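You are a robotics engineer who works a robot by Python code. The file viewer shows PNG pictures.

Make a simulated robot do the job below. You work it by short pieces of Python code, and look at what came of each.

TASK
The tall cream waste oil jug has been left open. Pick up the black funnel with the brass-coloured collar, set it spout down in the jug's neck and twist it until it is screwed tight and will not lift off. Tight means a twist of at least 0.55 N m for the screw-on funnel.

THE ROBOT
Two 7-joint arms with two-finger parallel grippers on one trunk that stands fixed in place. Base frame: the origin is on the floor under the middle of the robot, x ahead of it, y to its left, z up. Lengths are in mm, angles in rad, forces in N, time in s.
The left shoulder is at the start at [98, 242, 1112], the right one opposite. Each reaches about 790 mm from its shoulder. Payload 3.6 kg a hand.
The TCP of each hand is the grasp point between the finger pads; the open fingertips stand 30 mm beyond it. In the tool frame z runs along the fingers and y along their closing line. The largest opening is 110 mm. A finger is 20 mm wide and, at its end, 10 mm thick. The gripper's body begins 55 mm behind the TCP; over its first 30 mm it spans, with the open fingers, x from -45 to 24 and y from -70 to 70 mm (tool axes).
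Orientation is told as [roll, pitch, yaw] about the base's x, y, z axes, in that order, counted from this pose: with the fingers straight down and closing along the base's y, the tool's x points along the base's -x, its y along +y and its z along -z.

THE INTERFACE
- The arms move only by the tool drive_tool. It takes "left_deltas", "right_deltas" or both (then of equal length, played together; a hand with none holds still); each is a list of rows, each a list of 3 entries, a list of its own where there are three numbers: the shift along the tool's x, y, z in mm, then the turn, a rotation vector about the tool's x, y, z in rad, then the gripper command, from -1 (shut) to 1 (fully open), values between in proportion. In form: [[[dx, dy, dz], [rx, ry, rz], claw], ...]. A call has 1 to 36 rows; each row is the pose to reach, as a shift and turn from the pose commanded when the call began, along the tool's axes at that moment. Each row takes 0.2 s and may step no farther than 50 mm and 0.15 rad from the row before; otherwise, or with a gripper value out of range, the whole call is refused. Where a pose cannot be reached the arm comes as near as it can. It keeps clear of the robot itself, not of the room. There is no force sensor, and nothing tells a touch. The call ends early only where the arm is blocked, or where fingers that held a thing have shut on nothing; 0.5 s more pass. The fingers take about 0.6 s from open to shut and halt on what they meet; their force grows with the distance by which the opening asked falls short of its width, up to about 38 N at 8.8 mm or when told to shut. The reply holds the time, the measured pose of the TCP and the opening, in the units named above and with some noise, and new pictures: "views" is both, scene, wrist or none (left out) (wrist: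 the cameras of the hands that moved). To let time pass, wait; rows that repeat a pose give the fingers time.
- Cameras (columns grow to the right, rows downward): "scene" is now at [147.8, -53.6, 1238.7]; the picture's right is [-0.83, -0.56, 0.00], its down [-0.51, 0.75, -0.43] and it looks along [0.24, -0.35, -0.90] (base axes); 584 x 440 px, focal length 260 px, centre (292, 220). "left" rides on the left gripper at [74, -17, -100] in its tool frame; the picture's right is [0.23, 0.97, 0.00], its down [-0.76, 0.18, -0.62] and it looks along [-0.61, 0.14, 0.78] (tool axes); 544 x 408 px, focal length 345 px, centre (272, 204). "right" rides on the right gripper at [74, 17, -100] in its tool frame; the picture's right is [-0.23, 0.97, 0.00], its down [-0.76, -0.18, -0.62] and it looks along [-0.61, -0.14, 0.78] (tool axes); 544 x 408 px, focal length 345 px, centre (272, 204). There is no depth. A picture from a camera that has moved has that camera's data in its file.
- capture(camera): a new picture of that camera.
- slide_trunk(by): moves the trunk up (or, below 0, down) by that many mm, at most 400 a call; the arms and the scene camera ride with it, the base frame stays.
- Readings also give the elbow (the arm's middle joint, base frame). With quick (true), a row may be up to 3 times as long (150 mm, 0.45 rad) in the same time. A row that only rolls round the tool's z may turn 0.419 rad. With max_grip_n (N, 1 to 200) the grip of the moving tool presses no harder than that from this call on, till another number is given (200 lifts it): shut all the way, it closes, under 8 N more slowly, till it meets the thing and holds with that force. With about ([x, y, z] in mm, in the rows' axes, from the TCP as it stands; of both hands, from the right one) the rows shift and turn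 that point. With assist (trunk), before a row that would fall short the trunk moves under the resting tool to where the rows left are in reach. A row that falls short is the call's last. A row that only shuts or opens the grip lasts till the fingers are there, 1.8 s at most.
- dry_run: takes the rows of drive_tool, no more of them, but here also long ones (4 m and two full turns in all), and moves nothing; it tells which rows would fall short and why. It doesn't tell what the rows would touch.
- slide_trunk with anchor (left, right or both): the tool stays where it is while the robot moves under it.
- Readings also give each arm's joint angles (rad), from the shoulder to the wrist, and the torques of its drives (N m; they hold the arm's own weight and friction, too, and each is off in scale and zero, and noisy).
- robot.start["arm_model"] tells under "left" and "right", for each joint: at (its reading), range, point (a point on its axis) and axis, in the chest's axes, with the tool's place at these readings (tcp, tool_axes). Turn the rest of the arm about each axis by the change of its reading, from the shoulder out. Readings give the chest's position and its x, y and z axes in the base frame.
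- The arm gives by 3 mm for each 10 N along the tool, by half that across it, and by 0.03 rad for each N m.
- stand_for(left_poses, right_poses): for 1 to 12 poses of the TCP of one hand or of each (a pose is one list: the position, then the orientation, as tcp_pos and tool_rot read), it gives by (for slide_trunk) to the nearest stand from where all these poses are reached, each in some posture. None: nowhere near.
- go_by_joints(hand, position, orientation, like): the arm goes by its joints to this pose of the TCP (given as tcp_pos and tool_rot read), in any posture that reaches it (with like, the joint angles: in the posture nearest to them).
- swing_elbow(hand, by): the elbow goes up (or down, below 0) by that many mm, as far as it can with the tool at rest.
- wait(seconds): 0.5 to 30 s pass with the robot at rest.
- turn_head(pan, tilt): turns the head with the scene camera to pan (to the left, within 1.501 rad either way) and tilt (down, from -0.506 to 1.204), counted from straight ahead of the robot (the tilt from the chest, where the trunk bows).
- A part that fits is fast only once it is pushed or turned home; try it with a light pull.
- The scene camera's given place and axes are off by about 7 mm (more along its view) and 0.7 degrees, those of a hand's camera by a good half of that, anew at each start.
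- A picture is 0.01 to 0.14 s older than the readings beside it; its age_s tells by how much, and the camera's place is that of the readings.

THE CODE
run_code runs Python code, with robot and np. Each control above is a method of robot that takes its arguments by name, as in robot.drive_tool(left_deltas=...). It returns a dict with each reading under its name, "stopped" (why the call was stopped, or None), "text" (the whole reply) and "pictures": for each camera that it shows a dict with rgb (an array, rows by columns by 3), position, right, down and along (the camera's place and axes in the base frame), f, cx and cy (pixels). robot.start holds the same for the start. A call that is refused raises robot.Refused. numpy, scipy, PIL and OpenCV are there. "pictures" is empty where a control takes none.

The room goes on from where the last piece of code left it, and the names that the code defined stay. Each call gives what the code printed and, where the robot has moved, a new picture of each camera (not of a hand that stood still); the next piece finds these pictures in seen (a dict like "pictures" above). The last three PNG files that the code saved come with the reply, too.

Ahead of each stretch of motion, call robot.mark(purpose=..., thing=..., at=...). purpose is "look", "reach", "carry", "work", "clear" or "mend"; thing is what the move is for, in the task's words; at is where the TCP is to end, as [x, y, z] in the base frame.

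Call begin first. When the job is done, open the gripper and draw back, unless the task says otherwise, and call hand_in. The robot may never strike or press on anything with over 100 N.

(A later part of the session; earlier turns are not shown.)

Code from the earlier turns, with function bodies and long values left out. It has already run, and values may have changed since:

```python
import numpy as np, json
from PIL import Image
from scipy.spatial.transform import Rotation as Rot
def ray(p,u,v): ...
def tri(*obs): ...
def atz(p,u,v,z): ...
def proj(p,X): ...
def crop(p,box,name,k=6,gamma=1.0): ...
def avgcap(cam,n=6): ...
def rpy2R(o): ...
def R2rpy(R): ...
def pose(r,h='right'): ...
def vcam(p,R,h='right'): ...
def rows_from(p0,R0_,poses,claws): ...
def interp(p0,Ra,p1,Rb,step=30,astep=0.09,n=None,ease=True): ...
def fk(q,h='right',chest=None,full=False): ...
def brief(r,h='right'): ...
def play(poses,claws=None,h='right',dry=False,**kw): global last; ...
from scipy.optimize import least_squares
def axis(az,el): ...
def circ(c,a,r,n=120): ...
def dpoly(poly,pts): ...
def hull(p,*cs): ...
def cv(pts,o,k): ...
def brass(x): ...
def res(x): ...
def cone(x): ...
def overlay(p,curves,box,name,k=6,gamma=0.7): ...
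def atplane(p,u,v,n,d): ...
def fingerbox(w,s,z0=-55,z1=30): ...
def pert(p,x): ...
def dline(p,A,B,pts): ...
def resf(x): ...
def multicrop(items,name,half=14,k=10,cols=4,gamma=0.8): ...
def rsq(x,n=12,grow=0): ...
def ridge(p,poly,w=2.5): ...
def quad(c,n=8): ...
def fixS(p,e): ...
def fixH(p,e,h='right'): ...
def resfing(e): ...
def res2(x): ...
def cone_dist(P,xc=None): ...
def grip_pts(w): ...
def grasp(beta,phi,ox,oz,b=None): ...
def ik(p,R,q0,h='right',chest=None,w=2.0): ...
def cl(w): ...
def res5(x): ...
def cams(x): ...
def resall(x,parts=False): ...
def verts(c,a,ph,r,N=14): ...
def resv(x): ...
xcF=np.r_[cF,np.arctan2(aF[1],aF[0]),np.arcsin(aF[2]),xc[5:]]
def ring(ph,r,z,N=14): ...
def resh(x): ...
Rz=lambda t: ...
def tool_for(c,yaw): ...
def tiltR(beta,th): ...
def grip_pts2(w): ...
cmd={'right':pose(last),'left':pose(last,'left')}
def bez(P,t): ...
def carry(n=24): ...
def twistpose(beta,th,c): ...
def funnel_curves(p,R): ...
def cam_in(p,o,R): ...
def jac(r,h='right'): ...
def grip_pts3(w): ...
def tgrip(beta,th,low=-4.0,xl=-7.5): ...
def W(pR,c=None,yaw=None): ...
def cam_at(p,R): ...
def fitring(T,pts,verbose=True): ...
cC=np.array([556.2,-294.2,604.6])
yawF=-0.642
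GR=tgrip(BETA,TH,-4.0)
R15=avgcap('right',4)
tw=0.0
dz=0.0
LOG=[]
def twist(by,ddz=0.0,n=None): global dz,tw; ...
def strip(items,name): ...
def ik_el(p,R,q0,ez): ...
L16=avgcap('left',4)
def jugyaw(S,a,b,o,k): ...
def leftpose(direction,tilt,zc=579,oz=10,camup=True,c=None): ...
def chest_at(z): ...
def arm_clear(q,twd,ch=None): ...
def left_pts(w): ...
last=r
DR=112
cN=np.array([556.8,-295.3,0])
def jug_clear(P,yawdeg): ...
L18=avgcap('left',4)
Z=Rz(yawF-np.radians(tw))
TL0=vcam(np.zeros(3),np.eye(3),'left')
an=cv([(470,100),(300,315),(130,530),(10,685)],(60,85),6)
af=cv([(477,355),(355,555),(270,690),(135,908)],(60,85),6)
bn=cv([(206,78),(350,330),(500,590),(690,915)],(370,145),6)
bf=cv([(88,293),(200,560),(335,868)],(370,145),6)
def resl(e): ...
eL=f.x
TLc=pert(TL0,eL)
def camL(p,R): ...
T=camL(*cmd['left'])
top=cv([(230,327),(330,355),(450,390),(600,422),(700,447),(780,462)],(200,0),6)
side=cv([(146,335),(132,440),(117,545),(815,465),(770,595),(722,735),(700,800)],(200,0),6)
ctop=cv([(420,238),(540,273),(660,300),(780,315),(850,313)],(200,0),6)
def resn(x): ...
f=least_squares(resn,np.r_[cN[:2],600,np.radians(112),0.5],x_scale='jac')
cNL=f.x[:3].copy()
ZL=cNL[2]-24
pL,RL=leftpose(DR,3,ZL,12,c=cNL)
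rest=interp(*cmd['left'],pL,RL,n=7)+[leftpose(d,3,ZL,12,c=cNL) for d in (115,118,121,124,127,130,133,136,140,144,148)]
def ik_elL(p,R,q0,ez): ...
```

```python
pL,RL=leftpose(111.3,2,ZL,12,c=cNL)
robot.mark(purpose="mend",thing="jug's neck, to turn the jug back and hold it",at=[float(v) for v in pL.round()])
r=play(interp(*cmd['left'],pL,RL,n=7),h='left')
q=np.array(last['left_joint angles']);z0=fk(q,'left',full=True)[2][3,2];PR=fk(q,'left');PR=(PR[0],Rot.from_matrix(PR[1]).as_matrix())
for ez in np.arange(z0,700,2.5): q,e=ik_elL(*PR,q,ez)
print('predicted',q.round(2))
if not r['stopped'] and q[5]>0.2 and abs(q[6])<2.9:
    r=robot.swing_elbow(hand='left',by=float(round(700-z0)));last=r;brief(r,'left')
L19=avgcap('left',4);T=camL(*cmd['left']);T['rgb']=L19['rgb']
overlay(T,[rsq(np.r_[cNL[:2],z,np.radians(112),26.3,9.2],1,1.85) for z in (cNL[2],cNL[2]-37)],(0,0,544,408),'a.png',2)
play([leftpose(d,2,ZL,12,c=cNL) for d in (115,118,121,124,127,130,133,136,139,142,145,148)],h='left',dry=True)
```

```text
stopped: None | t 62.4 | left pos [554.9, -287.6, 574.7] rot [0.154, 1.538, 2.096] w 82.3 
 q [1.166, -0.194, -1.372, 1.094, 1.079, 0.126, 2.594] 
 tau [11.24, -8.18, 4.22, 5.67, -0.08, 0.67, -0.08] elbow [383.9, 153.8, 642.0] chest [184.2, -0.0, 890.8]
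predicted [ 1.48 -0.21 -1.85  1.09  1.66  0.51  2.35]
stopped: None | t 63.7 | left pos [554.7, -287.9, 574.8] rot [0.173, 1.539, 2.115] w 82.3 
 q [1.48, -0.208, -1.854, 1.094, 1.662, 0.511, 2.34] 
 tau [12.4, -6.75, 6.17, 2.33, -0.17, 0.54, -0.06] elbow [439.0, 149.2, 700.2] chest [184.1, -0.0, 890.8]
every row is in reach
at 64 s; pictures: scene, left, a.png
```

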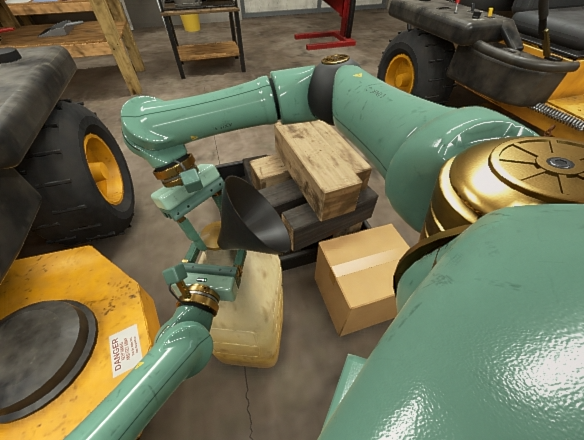

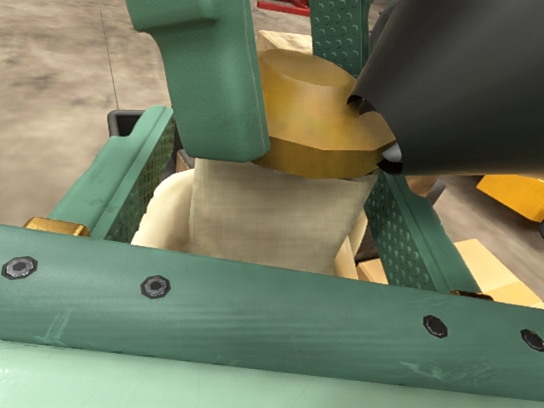

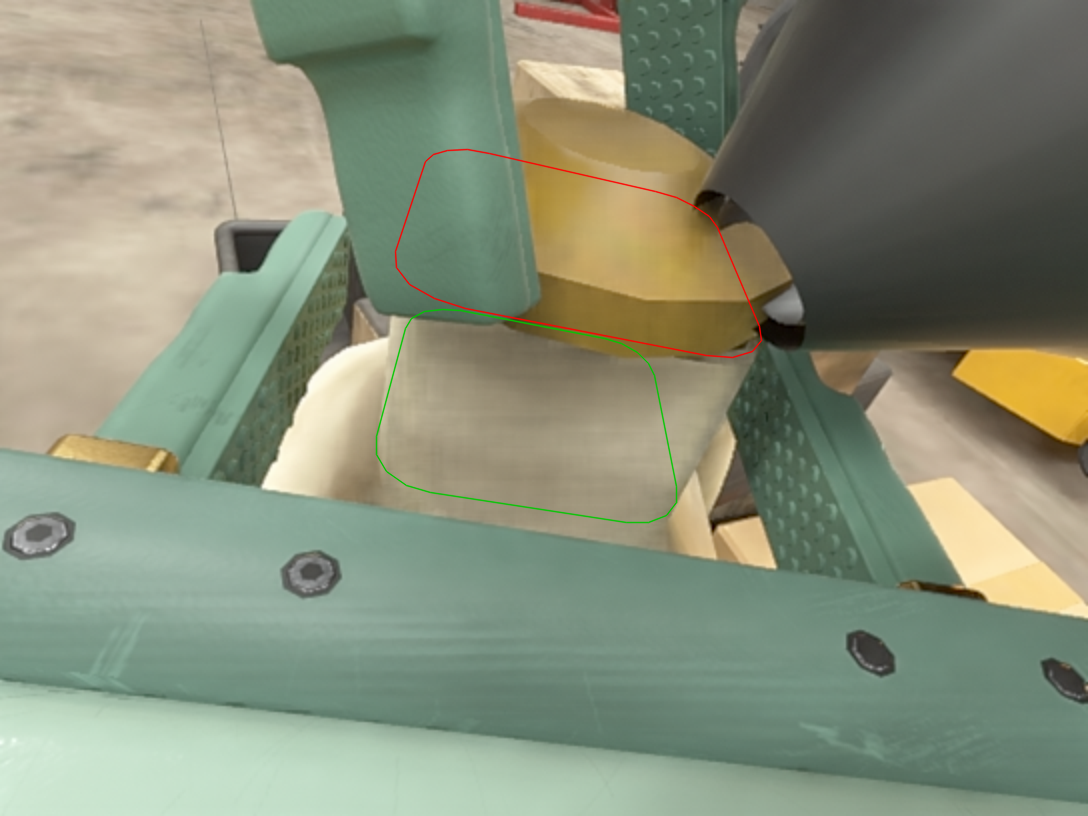

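```python
cNL[:2]-=0.8*RL[:2,1];dr=112.0
robot.mark(purpose="mend",thing="jug's neck, to turn the jug back and hold it",at=[float(v) for v in pL.round()])
r=play([leftpose(dr,2,ZL,12,c=cNL)]*4,[cl(72),cl(62),cl(56),-1],h='left',views='both');brief(r)
base=r;LOG2=[(dr,r,robot.capture(camera='right')['pictures']['right'])]
def lturn(by):
    global dr
    n=max(1,int(np.ceil(abs(by)/3)))
    r=play([leftpose(dr+by*i/n,2,ZL,12,c=cNL) for i in range(1,n+1)],h='left',views='both');dr+=by
    el=Rot.from_matrix(pose(r,'left')[1]@cmd['left'][1].T).as_rotvec();er=Rot.from_matrix(pose(r)[1]@pose(base)[1].T).as_rotvec()
    print('  >> dir',dr,'right tau',r['right_joint torques'],'left rot err',el.round(3),'right rot change',er.round(3),'right w',r['right_width'],r['right_tcp_pos'])
    LOG2.append((dr,r,robot.capture(camera='right')['pictures']['right']));return r
robot.mark(purpose="work",thing="tighten the funnel by turning the jug back under it",at=[float(v) for v in leftpose(130,2,ZL,12,c=cNL)[0].round()])
if not r['stopped']:
  for i in range(2):
    r=lturn(6)
    if r['stopped'] or r['right_joint torques'][6]+0.12>0.6: break
def strip2(items,name):
    a=[np.array(Image.fromarray(p['rgb']).crop((120,20,460,300))) for t,r,p in items]
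    b=[np.array(Image.fromarray(r['pictures']['left']['rgb']).crop((120,20,460,300))) for t,r,p in items]
    Image.fromarray(np.vstack([np.hstack(a),np.hstack(b)])).save(name)
strip2(LOG2,'a.png')
```

```text
stopped: None | t 65.7 | left pos [555.3, -287.8, 575.1] rot [0.32, 1.54, 2.272] w 55.8 
 q [1.471, -0.208, -1.841, 1.094, 1.67, 0.51, 2.323] 
 tau [12.98, -4.48, 4.72, 0.97, 0.03, 0.23, -0.28] elbow [439.1, 150.5, 699.0] chest [184.2, 0.2, 890.8]
stopped: None | t 65.7 | right pos [568.9, -297.6, 630.7] rot [-0.001, 0.42, -0.178] w 65.5 
 q [1.939, 0.927, -1.576, 1.627, 2.51, -2.114, 1.611] 
 tau [13.38, 0.78, 6.67, 0.31, 0.69, -0.18, -0.01] elbow [407.6, -474.0, 847.7] chest [184.2, 0.2, 890.8]
stopped: None | t 66.4 | left pos [553.1, -289.0, 576.6] rot [0.354, 1.543, 2.412] w 55.8 
 q [1.412, -0.216, -1.794, 1.122, 1.841, 0.588, 2.042] 
 tau [11.67, -4.32, 5.18, 1.47, -0.51, 0.14, -0.3] elbow [428.5, 148.2, 684.3] chest [184.1, 0.1, 890.8]
  >> dir 118.0 right tau [13.93, 0.66, 7.58, 0.59, 0.95, 0.07, 0.04] left rot err [-0.012  0.004 -0.001] right rot change [-0.002  0.001  0.004] right w 65.5 [568.6, -297.9, 630.6]
stopped: None | t 67.1 | left pos [552.3, -289.1, 577.5] rot [0.395, 1.543, 2.553] w 55.8 
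 q [1.368, -0.237, -1.775, 1.131, 1.922, 0.702, 1.862] 
 tau [11.04, -5.8, 5.09, 2.31, -0.21, 0.29, -0.36] elbow [415.0, 139.7, 676.5] chest [184.0, 0.2, 890.9]
  >> dir 124.0 right tau [14.4, 0.68, 7.98, 0.36, 0.42, 0.15, -0.02] left rot err [-0.014  0.004 -0.006] right rot change [-0.001  0.003  0.001] right w 65.5 [568.0, -297.8, 630.5]
at 67 s; pictures: scene, left, a.png
```

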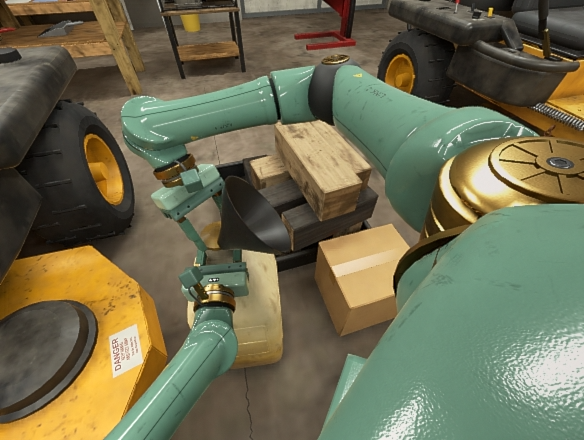

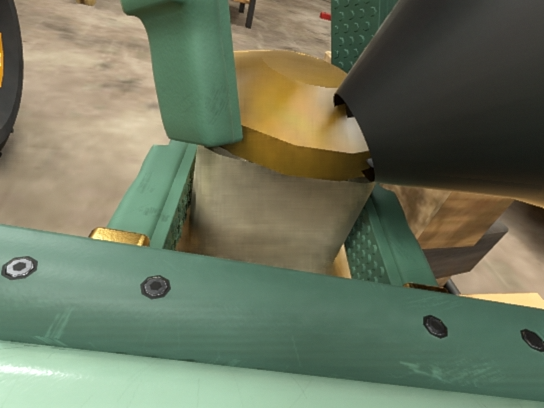

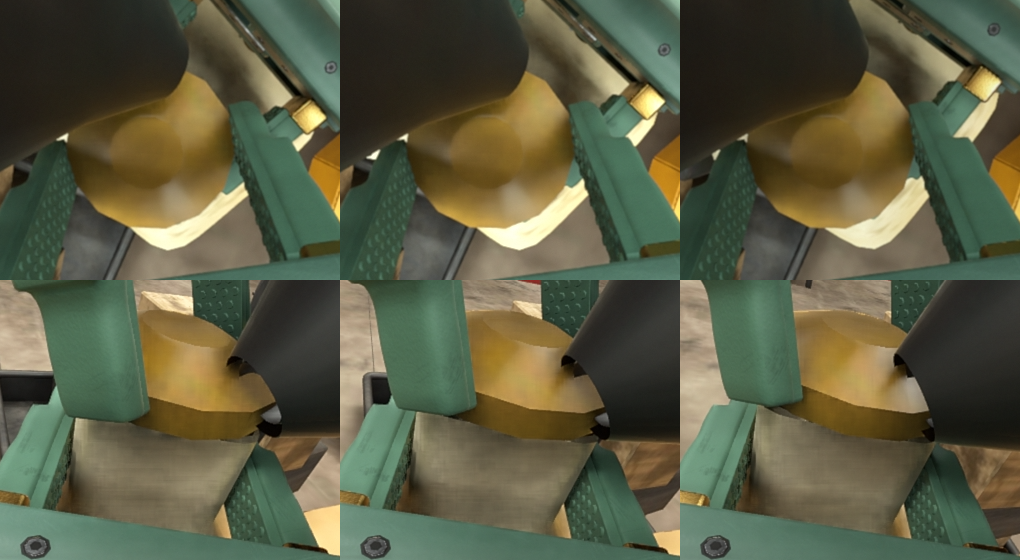

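```python
robot.mark(purpose="work",thing="tighten the funnel by turning the jug back under it",at=[float(v) for v in leftpose(142,2,ZL,12,c=cNL)[0].round()])
for i in range(2):
    r=lturn(9)
    if r['stopped'] or r['right_joint torques'][6]+0.12>0.6: break
strip2(LOG2[2:],'a.png')
S20=avgcap('scene',4);crop(S20,(130,150,320,400),'b.png',4)
```

```text
stopped: None | t 67.9 | left pos [551.4, -290.3, 576.1] rot [0.434, 1.547, 2.746] w 56.0 
 q [1.319, -0.291, -1.772, 1.108, 1.953, 0.894, 1.691] 
 tau [8.95, -6.44, 3.4, 2.05, -0.01, -0.12, -0.31] elbow [400.1, 125.7, 671.1] chest [184.0, 0.2, 890.4]
  >> dir 133.0 right tau [15.14, -0.38, 8.06, 0.05, 0.89, 0.56, 0.23] left rot err [-0.017 -0.002 -0.009] right rot change [-0.001  0.002  0.009] right w 65.6 [567.7, -298.4, 630.7]
stopped: None | t 68.8 | left pos [550.2, -289.0, 576.6] rot [0.419, 1.547, 2.887] w 56.0 
 q [1.248, -0.365, -1.742, 1.04, 1.918, 1.068, 1.564] 
 tau [8.49, -9.29, 3.61, 2.95, -0.17, -0.06, 0.03] elbow [383.0, 103.4, 663.8] chest [184.2, 0.1, 890.3]
  >> dir 142.0 right tau [15.08, -0.87, 7.96, 0.34, 0.58, 0.7, 0.31] left rot err [-0.016 -0.004 -0.01 ] right rot change [-0.001  0.002  0.006] right w 65.6 [568.0, -298.6, 630.7]
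at 69 s; pictures: scene, left, a.png, b.png
```

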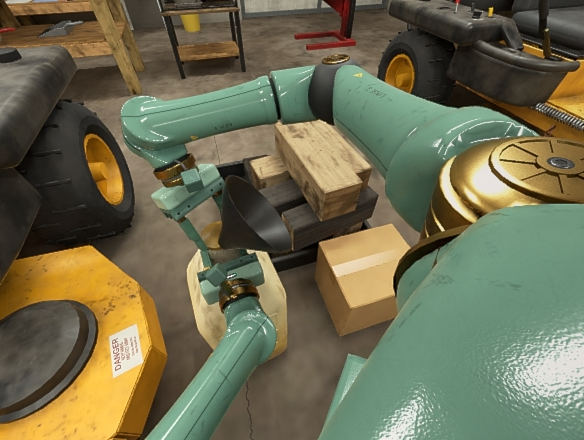

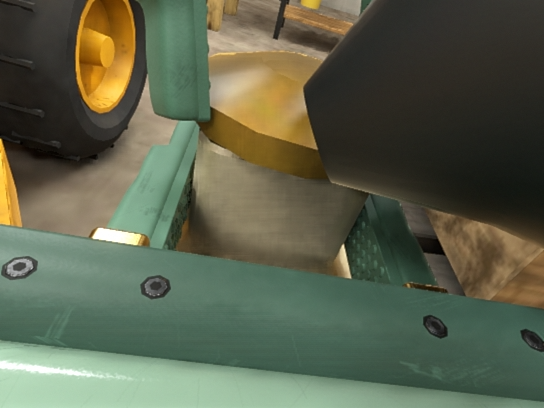

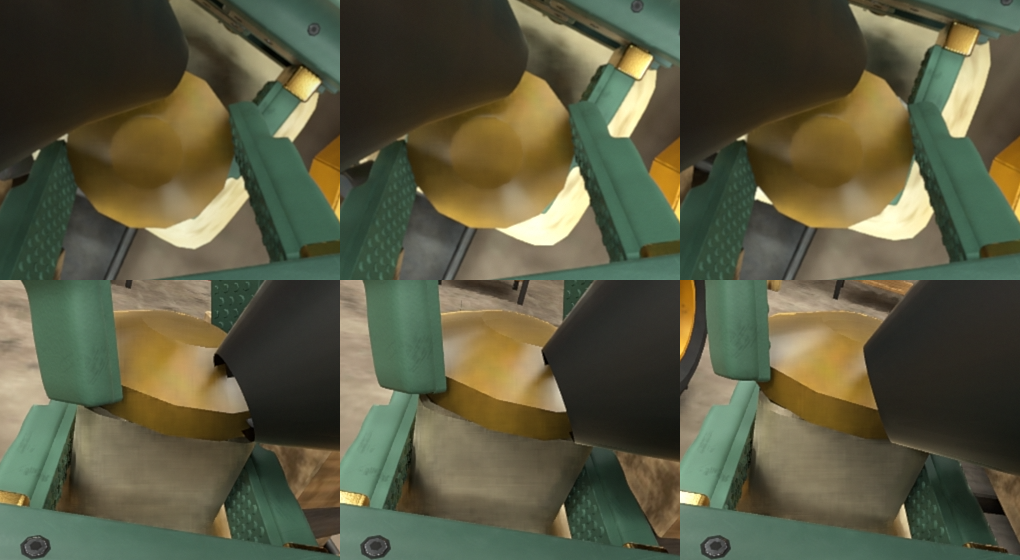

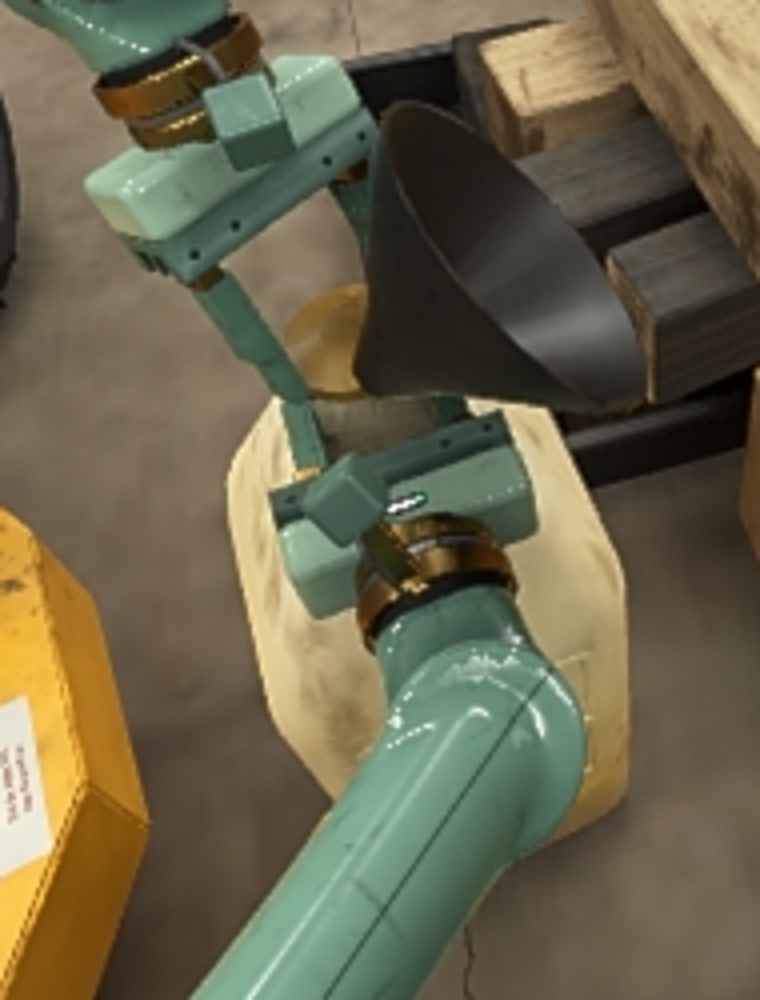

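```python
def twist(by,ddz=0.0,n=None):
    global tw,dz
    n=n or max(1,int(np.ceil(abs(by)/3)))
    ps=[W(GR,cC+[0,0,dz+ddz*i/n],yawF-np.radians(tw+by*i/n)) for i in range(1,n+1)]
    r=play(ps,views='both');tw+=by;dz+=ddz
    pm,Rm=pose(r);err=Rot.from_matrix(Rm@ps[-1][1].T).as_rotvec();el=Rot.from_matrix(pose(r,'left')[1]@cmd['left'][1].T).as_rotvec()
    print(f'  >> twist {tw} pos err',(pm-ps[-1][0]).round(1),'rot err',err.round(3),'left rot err',el.round(3),'left tau',r['left_joint torques'])
    r['pictures']['left']=robot.capture(camera='left')['pictures']['left']
    LOG2.append((tw,r,r['pictures']['right']));return r
pl_,Rl_=pose(last,'left')
for twd in (192,200,208,214,220):
    print(twd,[round(cone_dist((g@Rl_.T+pl_-[558,-297,603.5])@Rz(yawF-np.radians(twd)),xcF).min()) for g in left_pts(56)])
robot.mark(purpose="work",thing="twist the funnel tight in the jug's neck",at=[float(v) for v in W(GR,yaw=yawF-np.radians(206))[0].round()])
for i in range(2):
    r=twist(7)
    if r['stopped'] or r['right_joint torques'][6]+0.12>0.72: break
strip2(LOG2[4:],'a.png')
S21=avgcap('scene',4);crop(S21,(130,150,320,400),'b.png',4)
```

```text
192 [16, 5, 36, 31]
200 [16, 0, 26, 22]
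208 [15, -2, 15, 12]
214 [14, -3, 6, 5]
220 [14, -4, -3, -2]
stopped: None | t 69.7 | right pos [566.4, -299.7, 631.0] rot [-0.004, 0.421, -0.295] w 65.6 
 q [1.939, 0.953, -1.576, 1.634, 2.508, -2.063, 1.674] 
 tau [14.26, -1.36, 8.62, 1.08, 1.09, 1.17, 0.03] elbow [402.3, -480.5, 845.8] chest [184.1, -0.0, 890.3]
  >> twist 199.0 pos err [-0.2 -2.3  1. ] rot err [-0.003  0.003  0.007] left rot err [-0.016 -0.005 -0.011] left tau [7.83, -9.2, 3.15, 3.56, -0.03, -0.36, -0.26]
stopped: None | t 70.5 | right pos [567.4, -299.4, 631.0] rot [-0.004, 0.421, -0.418] w 65.6 
 q [1.936, 0.979, -1.573, 1.641, 2.499, -2.007, 1.737] 
 tau [14.29, -0.61, 8.77, 0.94, 0.66, 0.85, 0.1] elbow [397.1, -483.4, 847.8] chest [184.1, 0.1, 890.3]
  >> twist 206.0 pos err [ 1.2 -0.7  1. ] rot err [-0.002  0.003  0.006] left rot err [-0.016 -0.004 -0.004] left tau [7.92, -9.79, 3.08, 3.22, -0.13, -0.22, -0.35]
at 70 s; pictures: scene, right, a.png, b.png
```

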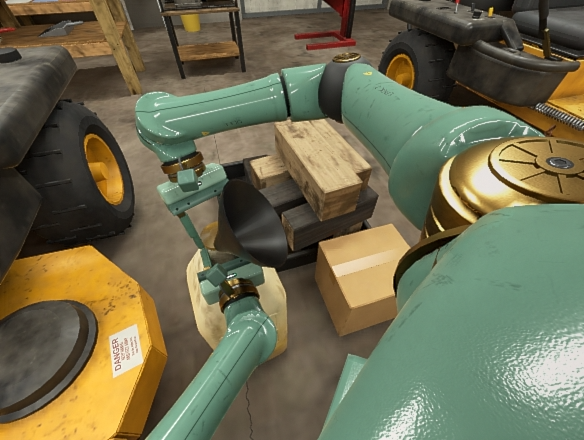

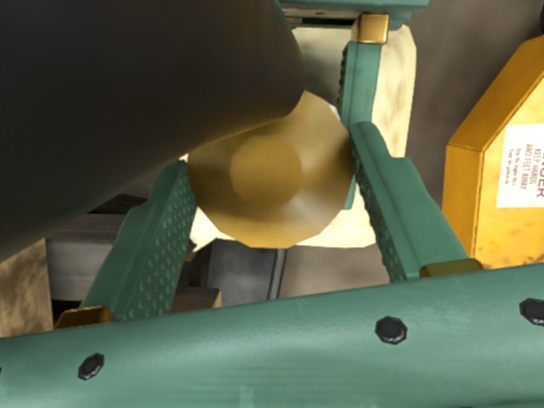

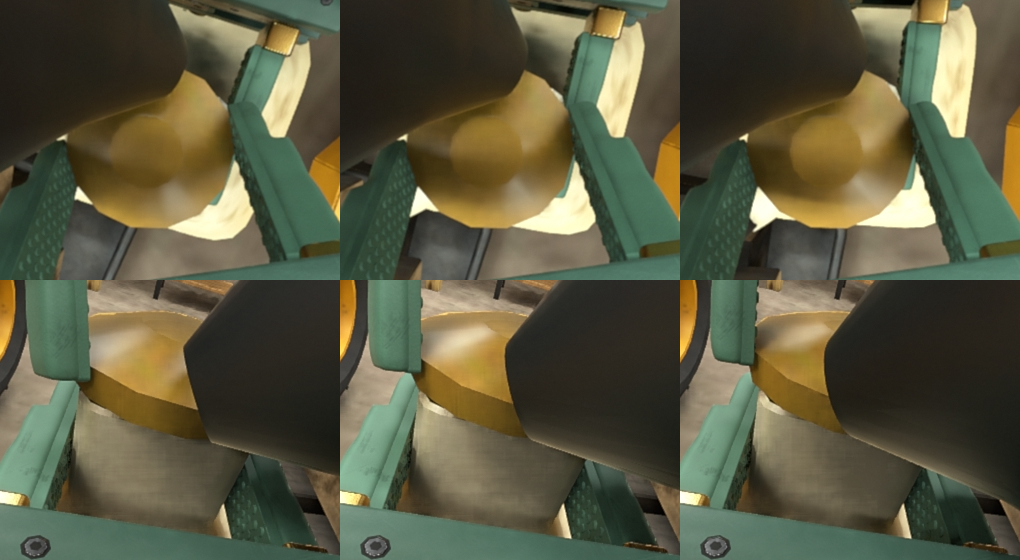

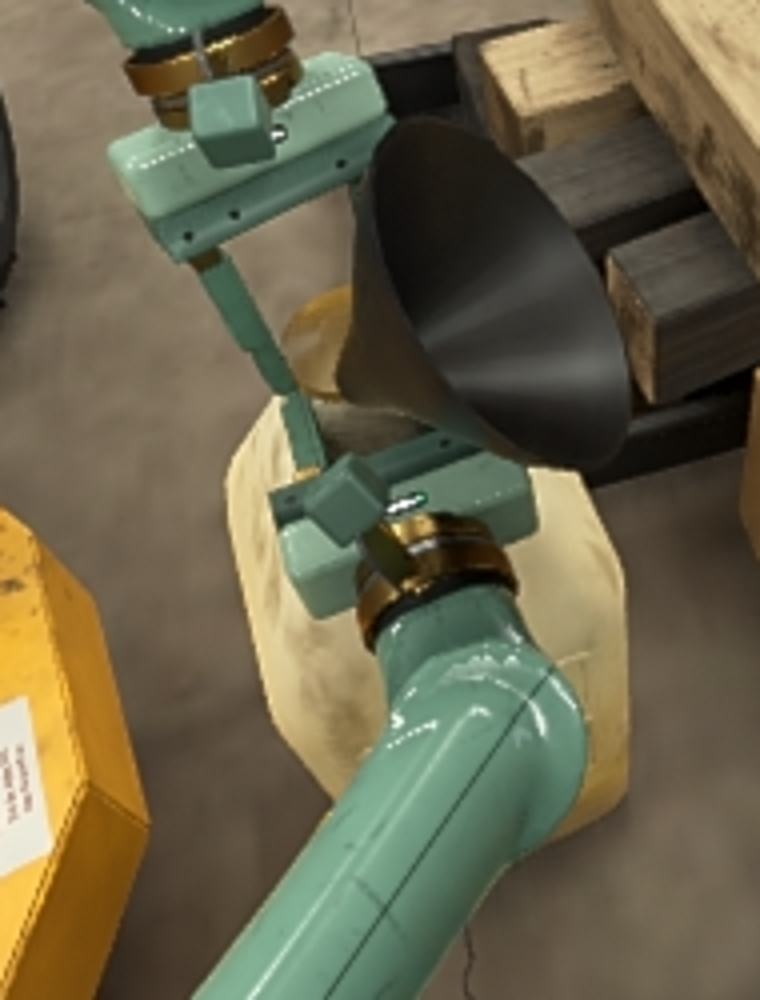

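```python
def twist_seq(incs):
    global tw
    ps=[W(GR,cC+[0,0,dz],yawF-np.radians(tw+a)) for a in np.cumsum(incs)]
    r=play(ps,views='both');tw+=float(np.sum(incs))
    pm,Rm=pose(r);err=Rot.from_matrix(Rm@ps[-1][1].T).as_rotvec();el=Rot.from_matrix(pose(r,'left')[1]@cmd['left'][1].T).as_rotvec()
    print(f'  >> twist {tw} pos err',(pm-ps[-1][0]).round(1),'rot err',err.round(3),'left rot err',el.round(3),'left tau',r['left_joint torques'],r['left_width'])
    r['pictures']['left']=robot.capture(camera='left')['pictures']['left']
    LOG2.append((tw,r,r['pictures']['right']));return r
robot.mark(purpose="work",thing="twist the funnel tight in the jug's neck",at=[float(v) for v in W(GR,yaw=yawF-np.radians(209))[0].round()])
r=twist_seq([0.9,0.7,0.5,0.4,0.3,0.2])
L22=avgcap('left',4);crop(L22,(0,0,544,408),'a.png',2,0.7)
```

```text
stopped: None | t 71.9 | right pos [567.6, -300.6, 631.6] rot [-0.004, 0.42, -0.47] w 65.6 
 q [1.934, 0.993, -1.571, 1.648, 2.494, -1.981, 1.765] 
 tau [13.51, 0.15, 8.4, 1.42, 0.93, 0.68, 0.1] elbow [392.4, -486.9, 847.5] chest [183.6, 0.5, 890.9]
  >> twist 209.0 pos err [ 1.7 -1.4  1.6] rot err [-0.003  0.003  0.006] left rot err [-0.016 -0.006 -0.006] left tau [8.42, -9.36, 3.15, 3.35, 0.01, -0.31, -0.08] 56.0
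at 72 s; pictures: scene, a.png
```

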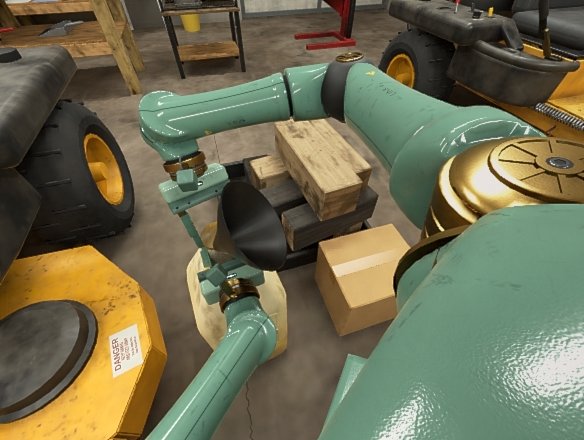

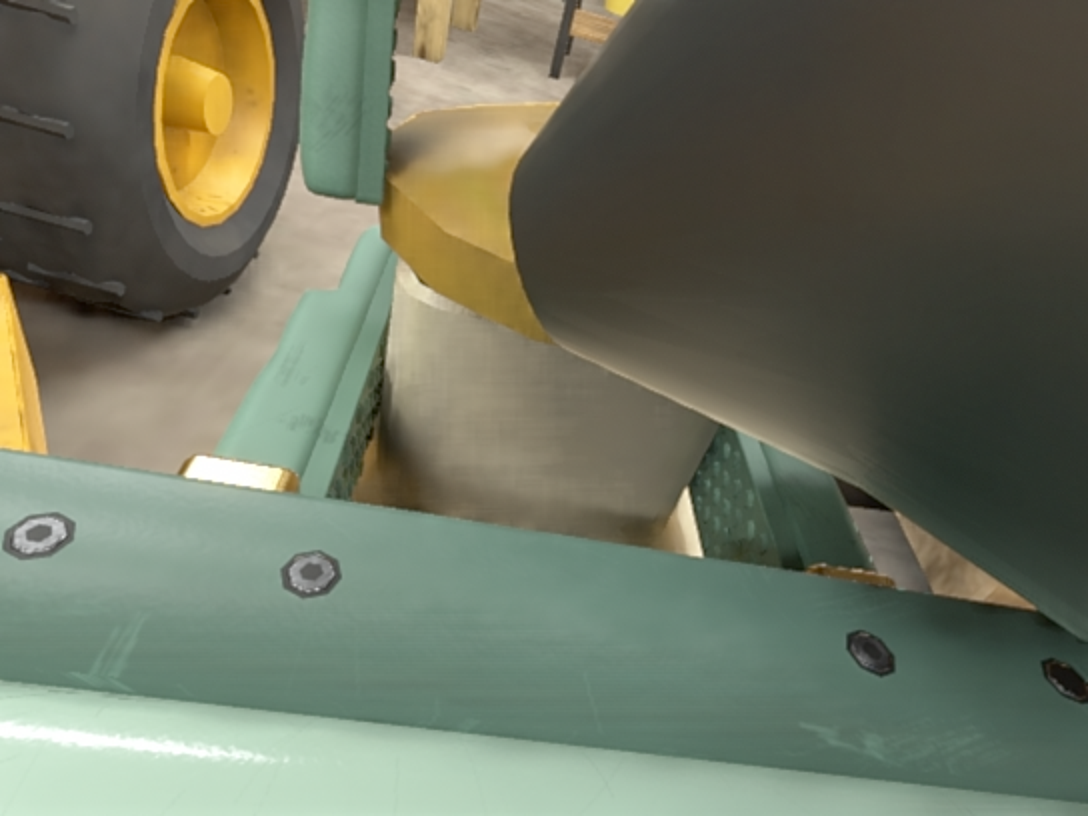

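```python
crop(LOG2[1][1]['pictures']['left'],(180,90,400,210),'a.png',6,0.7)
crop(LOG2[4][1]['pictures']['left'],(180,90,400,210),'b.png',6,0.7)
crop(L22,(180,70,300,190),'c.png',9,0.7)
```

```text
at 72 s; pictures: a.png, b.png, c.png
```

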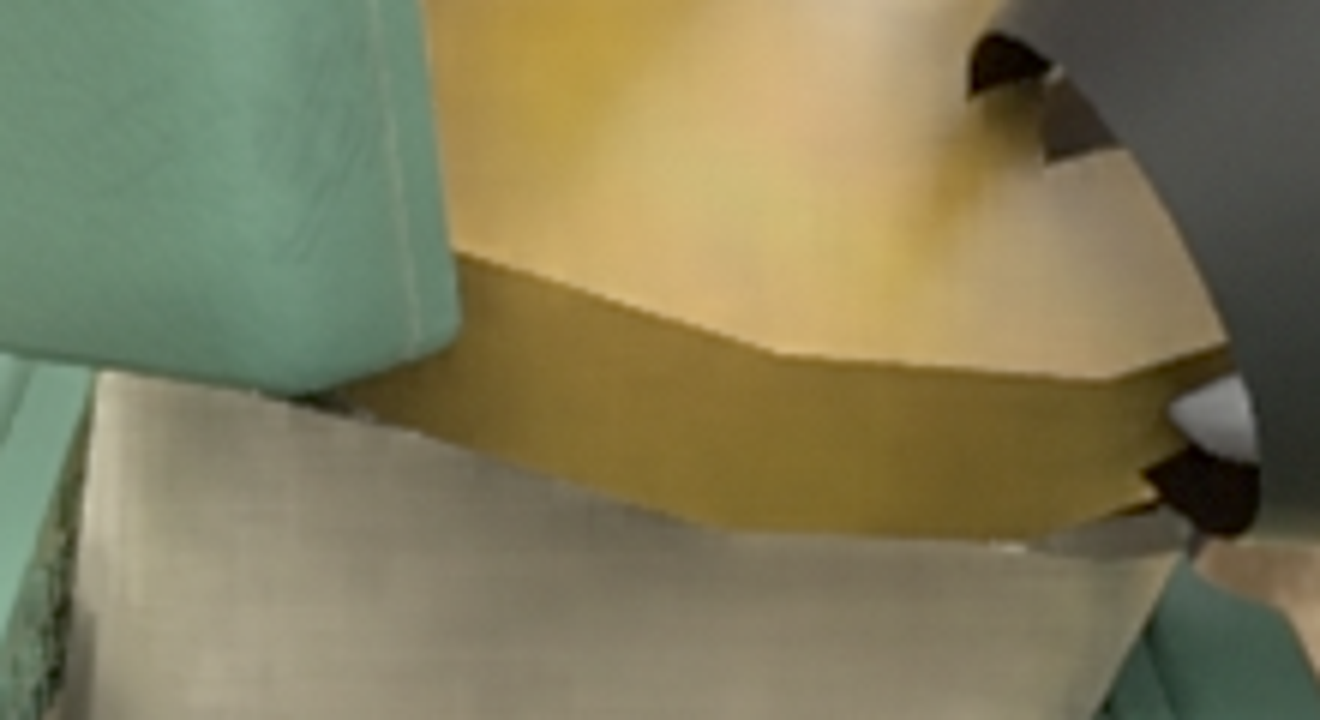

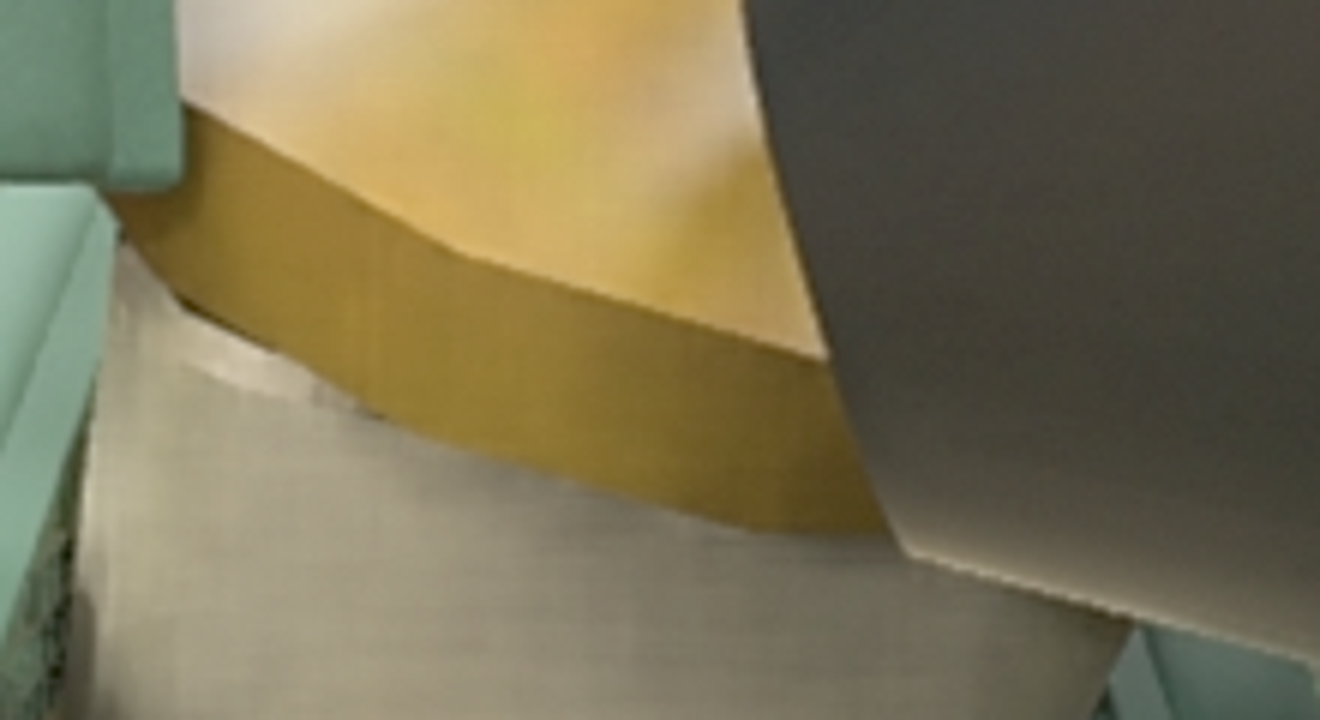

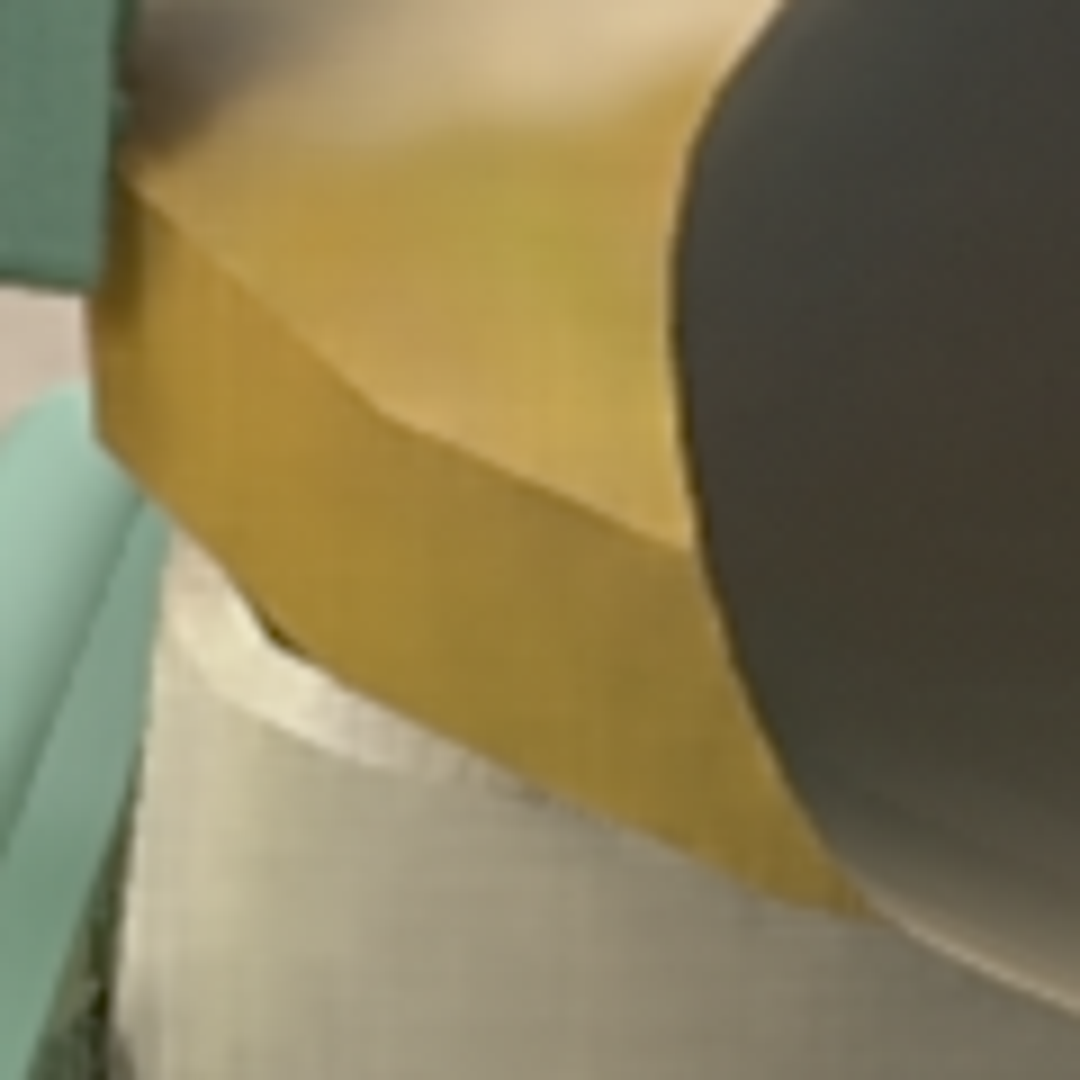

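```python
def bowl_edge(p):
    g=p['rgb'].astype(float).mean(2);out=[]
    for v in (12,22,32,42,52):
        row=g[v-1:v+2,255:330].mean(0);d=np.diff(row);i=np.argmax(d>0.5*d.max()); w=d[max(i-2,0):i+5].clip(0);out.append(255+1+(w*np.arange(max(i-2,0),i+5)).sum()/w.sum())
    return np.array(out)
e0=bowl_edge(R15)
for t,r in LOG: print('free',t,(bowl_edge(r['pictures']['right'])-e0).round(1),r['right_joint torques'][4:])
for t,r,p in LOG2: print('held',t,(bowl_edge(p)-e0).round(1),r['right_joint torques'][4:],r['left_joint torques'][4:])
print('now',(bowl_edge(robot.capture(camera='right')['pictures']['right'])-e0).round(1))
r=robot.wait(seconds=0.5);last=r;brief(r);brief(r,'left')
```

```text
free 24.0 [-0.1 -0.2 -0.1 -0.1 -0. ] [-0.4, 0.05, -0.04]
free 48.0 [-0.2 -0.2 -0.3  0.1 -0. ] [-0.34, -0.41, 0.04]
free 72.0 [-0.2 -0.2 -0.1  0.  -0.1] [-0.59, -0.45, -0.05]
free 96.0 [-0.2 -0.2 -0.2 -0.1 -0.1] [0.01, 0.12, -0.07]
free 120.0 [-0.8 -0.7 -0.6 -0.5 -0.4] [-0.24, -0.09, -0.1]
free 144.0 [-0.8 -0.8 -0.6 -0.6 -0.5] [0.48, 0.0, -0.29]
free 168.0 [-0.8 -0.8 -0.7 -0.6 -0.5] [0.21, -0.31, -0.07]
free 192.0 [-0.9 -0.9 -0.9 -0.8 -0.7] [0.48, 0.1, -0.17]
held 112.0 [ 17.7  -1.5  -1.1  -2.4 -14.6] [0.69, -0.18, -0.01] [0.03, 0.23, -0.28]
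held 118.0 [10.7 -1.6 -2.  -1.7 -1.9] [0.95, 0.07, 0.04] [-0.51, 0.14, -0.3]
held 124.0 [-1.1 -1.3 -1.2 -1.2 -2.5] [0.42, 0.15, -0.02] [-0.21, 0.29, -0.36]
held 133.0 [ 4.4 -1.8 -1.6 -1.6 -2.8] [0.89, 0.56, 0.23] [-0.01, -0.12, -0.31]
held 142.0 [13.8 -2.3 -2.5 -2.3 -2.4] [0.58, 0.7, 0.31] [-0.17, -0.06, 0.03]
held 199.0 [ 3.5 14.7 -2.4 -2.3 -2.5] [1.09, 1.17, 0.03] [-0.03, -0.36, -0.26]
held 206.0 [-2.3 -5.9 -2.5 -2.4 -3.2] [0.66, 0.85, 0.1] [-0.13, -0.22, -0.35]
held 209.0 [ -3.4 -30.   -2.6  -2.4  -2.3] [0.93, 0.68, 0.1] [0.01, -0.31, -0.08]
now [ -3.3 -29.1  -2.6  -2.4  -2.3]
stopped: None | t 72.4 | right pos [567.6, -300.6, 631.6] rot [-0.002, 0.421, -0.471] w 65.6 
 q [1.934, 0.995, -1.571, 1.648, 2.494, -1.981, 1.766] 
 tau [14.02, -0.07, 8.08, 1.1, 0.88, 0.57, 0.09] elbow [392.4, -486.9, 847.5] chest [183.6, 0.5, 890.9]
stopped: None | t 72.4 | left pos [550.3, -289.0, 576.6] rot [0.393, 1.547, 2.867] w 56.0 
 q [1.248, -0.367, -1.74, 1.04, 1.918, 1.07, 1.559] 
 tau [7.86, -9.06, 3.19, 3.28, 0.26, -0.34, -0.33] elbow [382.4, 102.5, 663.1] chest [183.6, 0.5, 890.9]
at 72 s; pictures: scene
```

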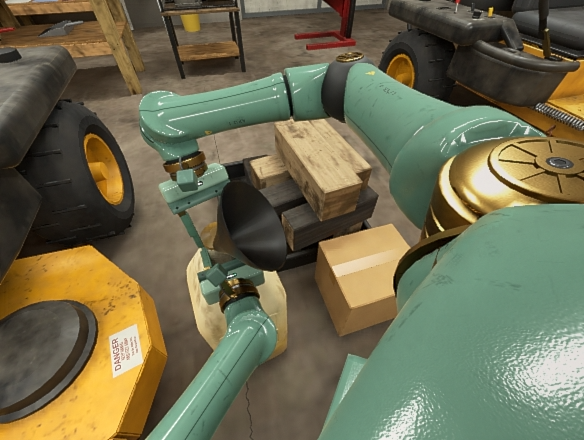

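```python
def vmove(ddz,n=3):
    global dz
    ps=[W(GR,cC+[0,0,dz+ddz*i/n],yawF-np.radians(tw)) for i in range(1,n+1)]
    r=play(ps,views='both');dz+=ddz;brief(r,'left');print('dz',dz,'pos err',(pose(r)[0]-ps[-1][0]).round(1));return r
robot.mark(purpose="work",thing="light pull on the funnel to check the thread",at=[float(v) for v in (cmd['right'][0]+[0,0,6]).round()])
r=vmove(6)
L23=avgcap('left',4)
def side(ps,box,name,k=5,gamma=0.7):
    Image.fromarray(np.hstack([np.array(Image.fromarray((255*(p['rgb']/255.)**gamma).astype(np.uint8)).crop(box).resize(((box[2]-box[0])*k,(box[3]-box[1])*k),Image.BICUBIC)) for p in ps])).save(name)
side([L22,L23],(160,50,300,200),'a.png')
```

```text
stopped: None | t 73.2 | right pos [567.2, -301.0, 631.7] rot [0.0, 0.422, -0.471] w 65.6 
 q [1.936, 0.998, -1.571, 1.655, 2.494, -1.981, 1.768] 
 tau [19.81, -0.46, 12.04, 1.38, 2.14, 0.61, 0.16] elbow [395.5, -487.5, 849.0] chest [184.6, -0.4, 890.2]
stopped: None | t 73.2 | left pos [550.0, -289.5, 576.7] rot [0.35, 1.548, 2.825] w 56.0 
 q [1.246, -0.367, -1.738, 1.044, 1.918, 1.077, 1.55] 
 tau [7.77, -7.66, 3.02, 2.31, 0.48, -0.19, -0.28] elbow [382.4, 102.5, 663.1] chest [184.6, -0.4, 890.2]
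dz 4.050000000000001 pos err [ 1.3 -1.8 -4.3]
at 73 s; pictures: scene, a.png
```

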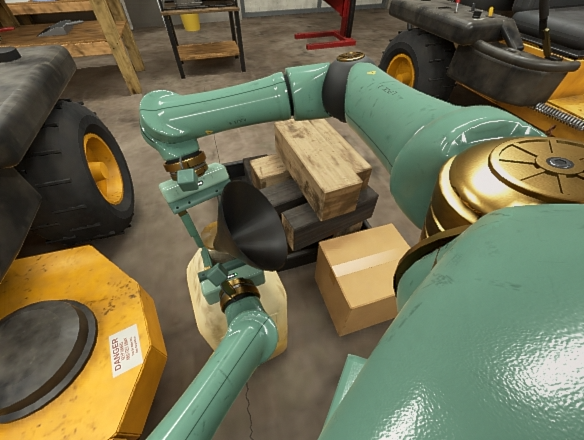

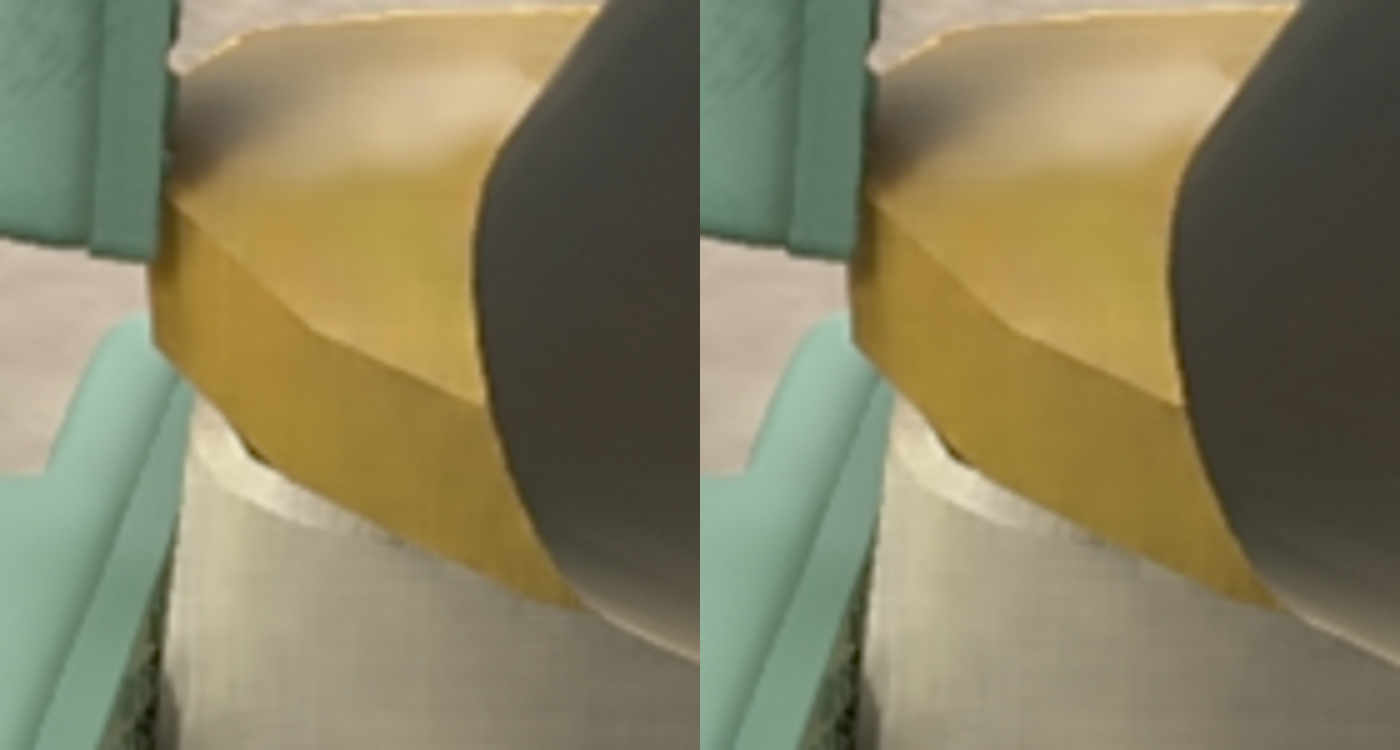

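```python
pl0,Rl0=cmd['left']
pl1=pl0-78*np.r_[Rl0[:2,2],0]+[0,0,-8]
for twd in range(209,360,15):
    print(twd,[round(cone_dist((g@Rl0.T+pl1-[558,-297,603.5])@Rz(yawF-np.radians(twd)),xcF).min()) for g in left_pts(84)],end='; ')
print('jug',jug_clear(np.vstack(left_pts(84))@Rl0.T+pl1,142))
robot.mark(purpose="clear",thing="jug's neck, so the funnel's bowl can pass",at=[float(v) for v in pl1.round()])
r=vmove(-5.0,2)
ps=[(pl0,Rl0)]+interp(pl0,Rl0,pl1,Rl0,n=6)
r=play(ps,[cl(76)]+[cl(84)]*6,h='left');brief(r)
L24=avgcap('left',4);R24=avgcap('right',4);S24=avgcap('scene',4)
print('right err',(pose(r)[0]-cmd['right'][0]).round(1),Rot.from_matrix(pose(r)[1]@cmd['right'][1].T).as_rotvec().round(3))
crop(L24,(170,0,370,160),'a.png',5,0.8)
T=cam_at(*GR);T['rgb']=R24['rgb']
overlay(T,[ring(np.pi/2,33.9,4.4)],(160,70,390,290),'b.png',5)
```

```text
209 [26, 29, 49, 56]; 224 [22, 16, 21, 33]; 239 [19, 10, 18, 25]; 254 [23, 8, 31, 29]; 269 [22, 8, 47, 37]; 284 [19, 13, 54, 46]; 299 [21, 24, 51, 54]; 314 [28, 37, 55, 68]; 329 [36, 54, 69, 88]; 344 [46, 75, 91, 111]; 359 [59, 99, 115, 136]; jug 23.900513783853235
stopped: None | t 73.8 | right pos [567.4, -300.4, 631.6] rot [-0.002, 0.422, -0.471] w 65.6 
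 q [1.934, 0.995, -1.571, 1.649, 2.492, -1.979, 1.768] 
 tau [15.75, 0.22, 9.69, 0.75, 1.15, 0.73, 0.02] elbow [392.0, -485.3, 848.0] chest [184.1, 0.6, 890.8]
stopped: None | t 73.8 | left pos [550.1, -288.9, 576.6] rot [0.402, 1.547, 2.879] w 56.0 
 q [1.246, -0.367, -1.74, 1.04, 1.918, 1.075, 1.557] 
 tau [8.16, -9.58, 3.03, 2.42, 0.03, -0.27, -0.25] elbow [381.8, 103.5, 662.4] chest [184.1, 0.6, 890.8]
dz -0.9499999999999993 pos err [ 1.5 -1.2  0.6]
stopped: None | t 76.5 | left pos [489.0, -243.3, 568.8] rot [0.08, 1.534, 2.555] w 83.7 
 q [1.168, -0.192, -1.801, 1.388, 1.85, 1.285, 1.344] 
 tau [7.89, -8.4, 4.61, 4.42, -0.82, -0.08, -0.04] elbow [373.1, 153.3, 636.1] chest [183.5, -0.1, 891.7]
stopped: None | t 76.5 | right pos [566.9, -299.1, 632.3] rot [-0.004, 0.42, -0.475] w 65.6 
 q [1.932, 0.991, -1.573, 1.648, 2.492, -1.977, 1.77] 
 tau [16.02, 1.12, 9.75, 0.39, 0.66, 0.21, -0.12] elbow [394.7, -485.9, 851.9] chest [183.5, -0.1, 891.7]
right err [1.  0.1 1.3] [-0.003  0.003  0.001]
at 77 s; pictures: scene, left, a.png, b.png
```

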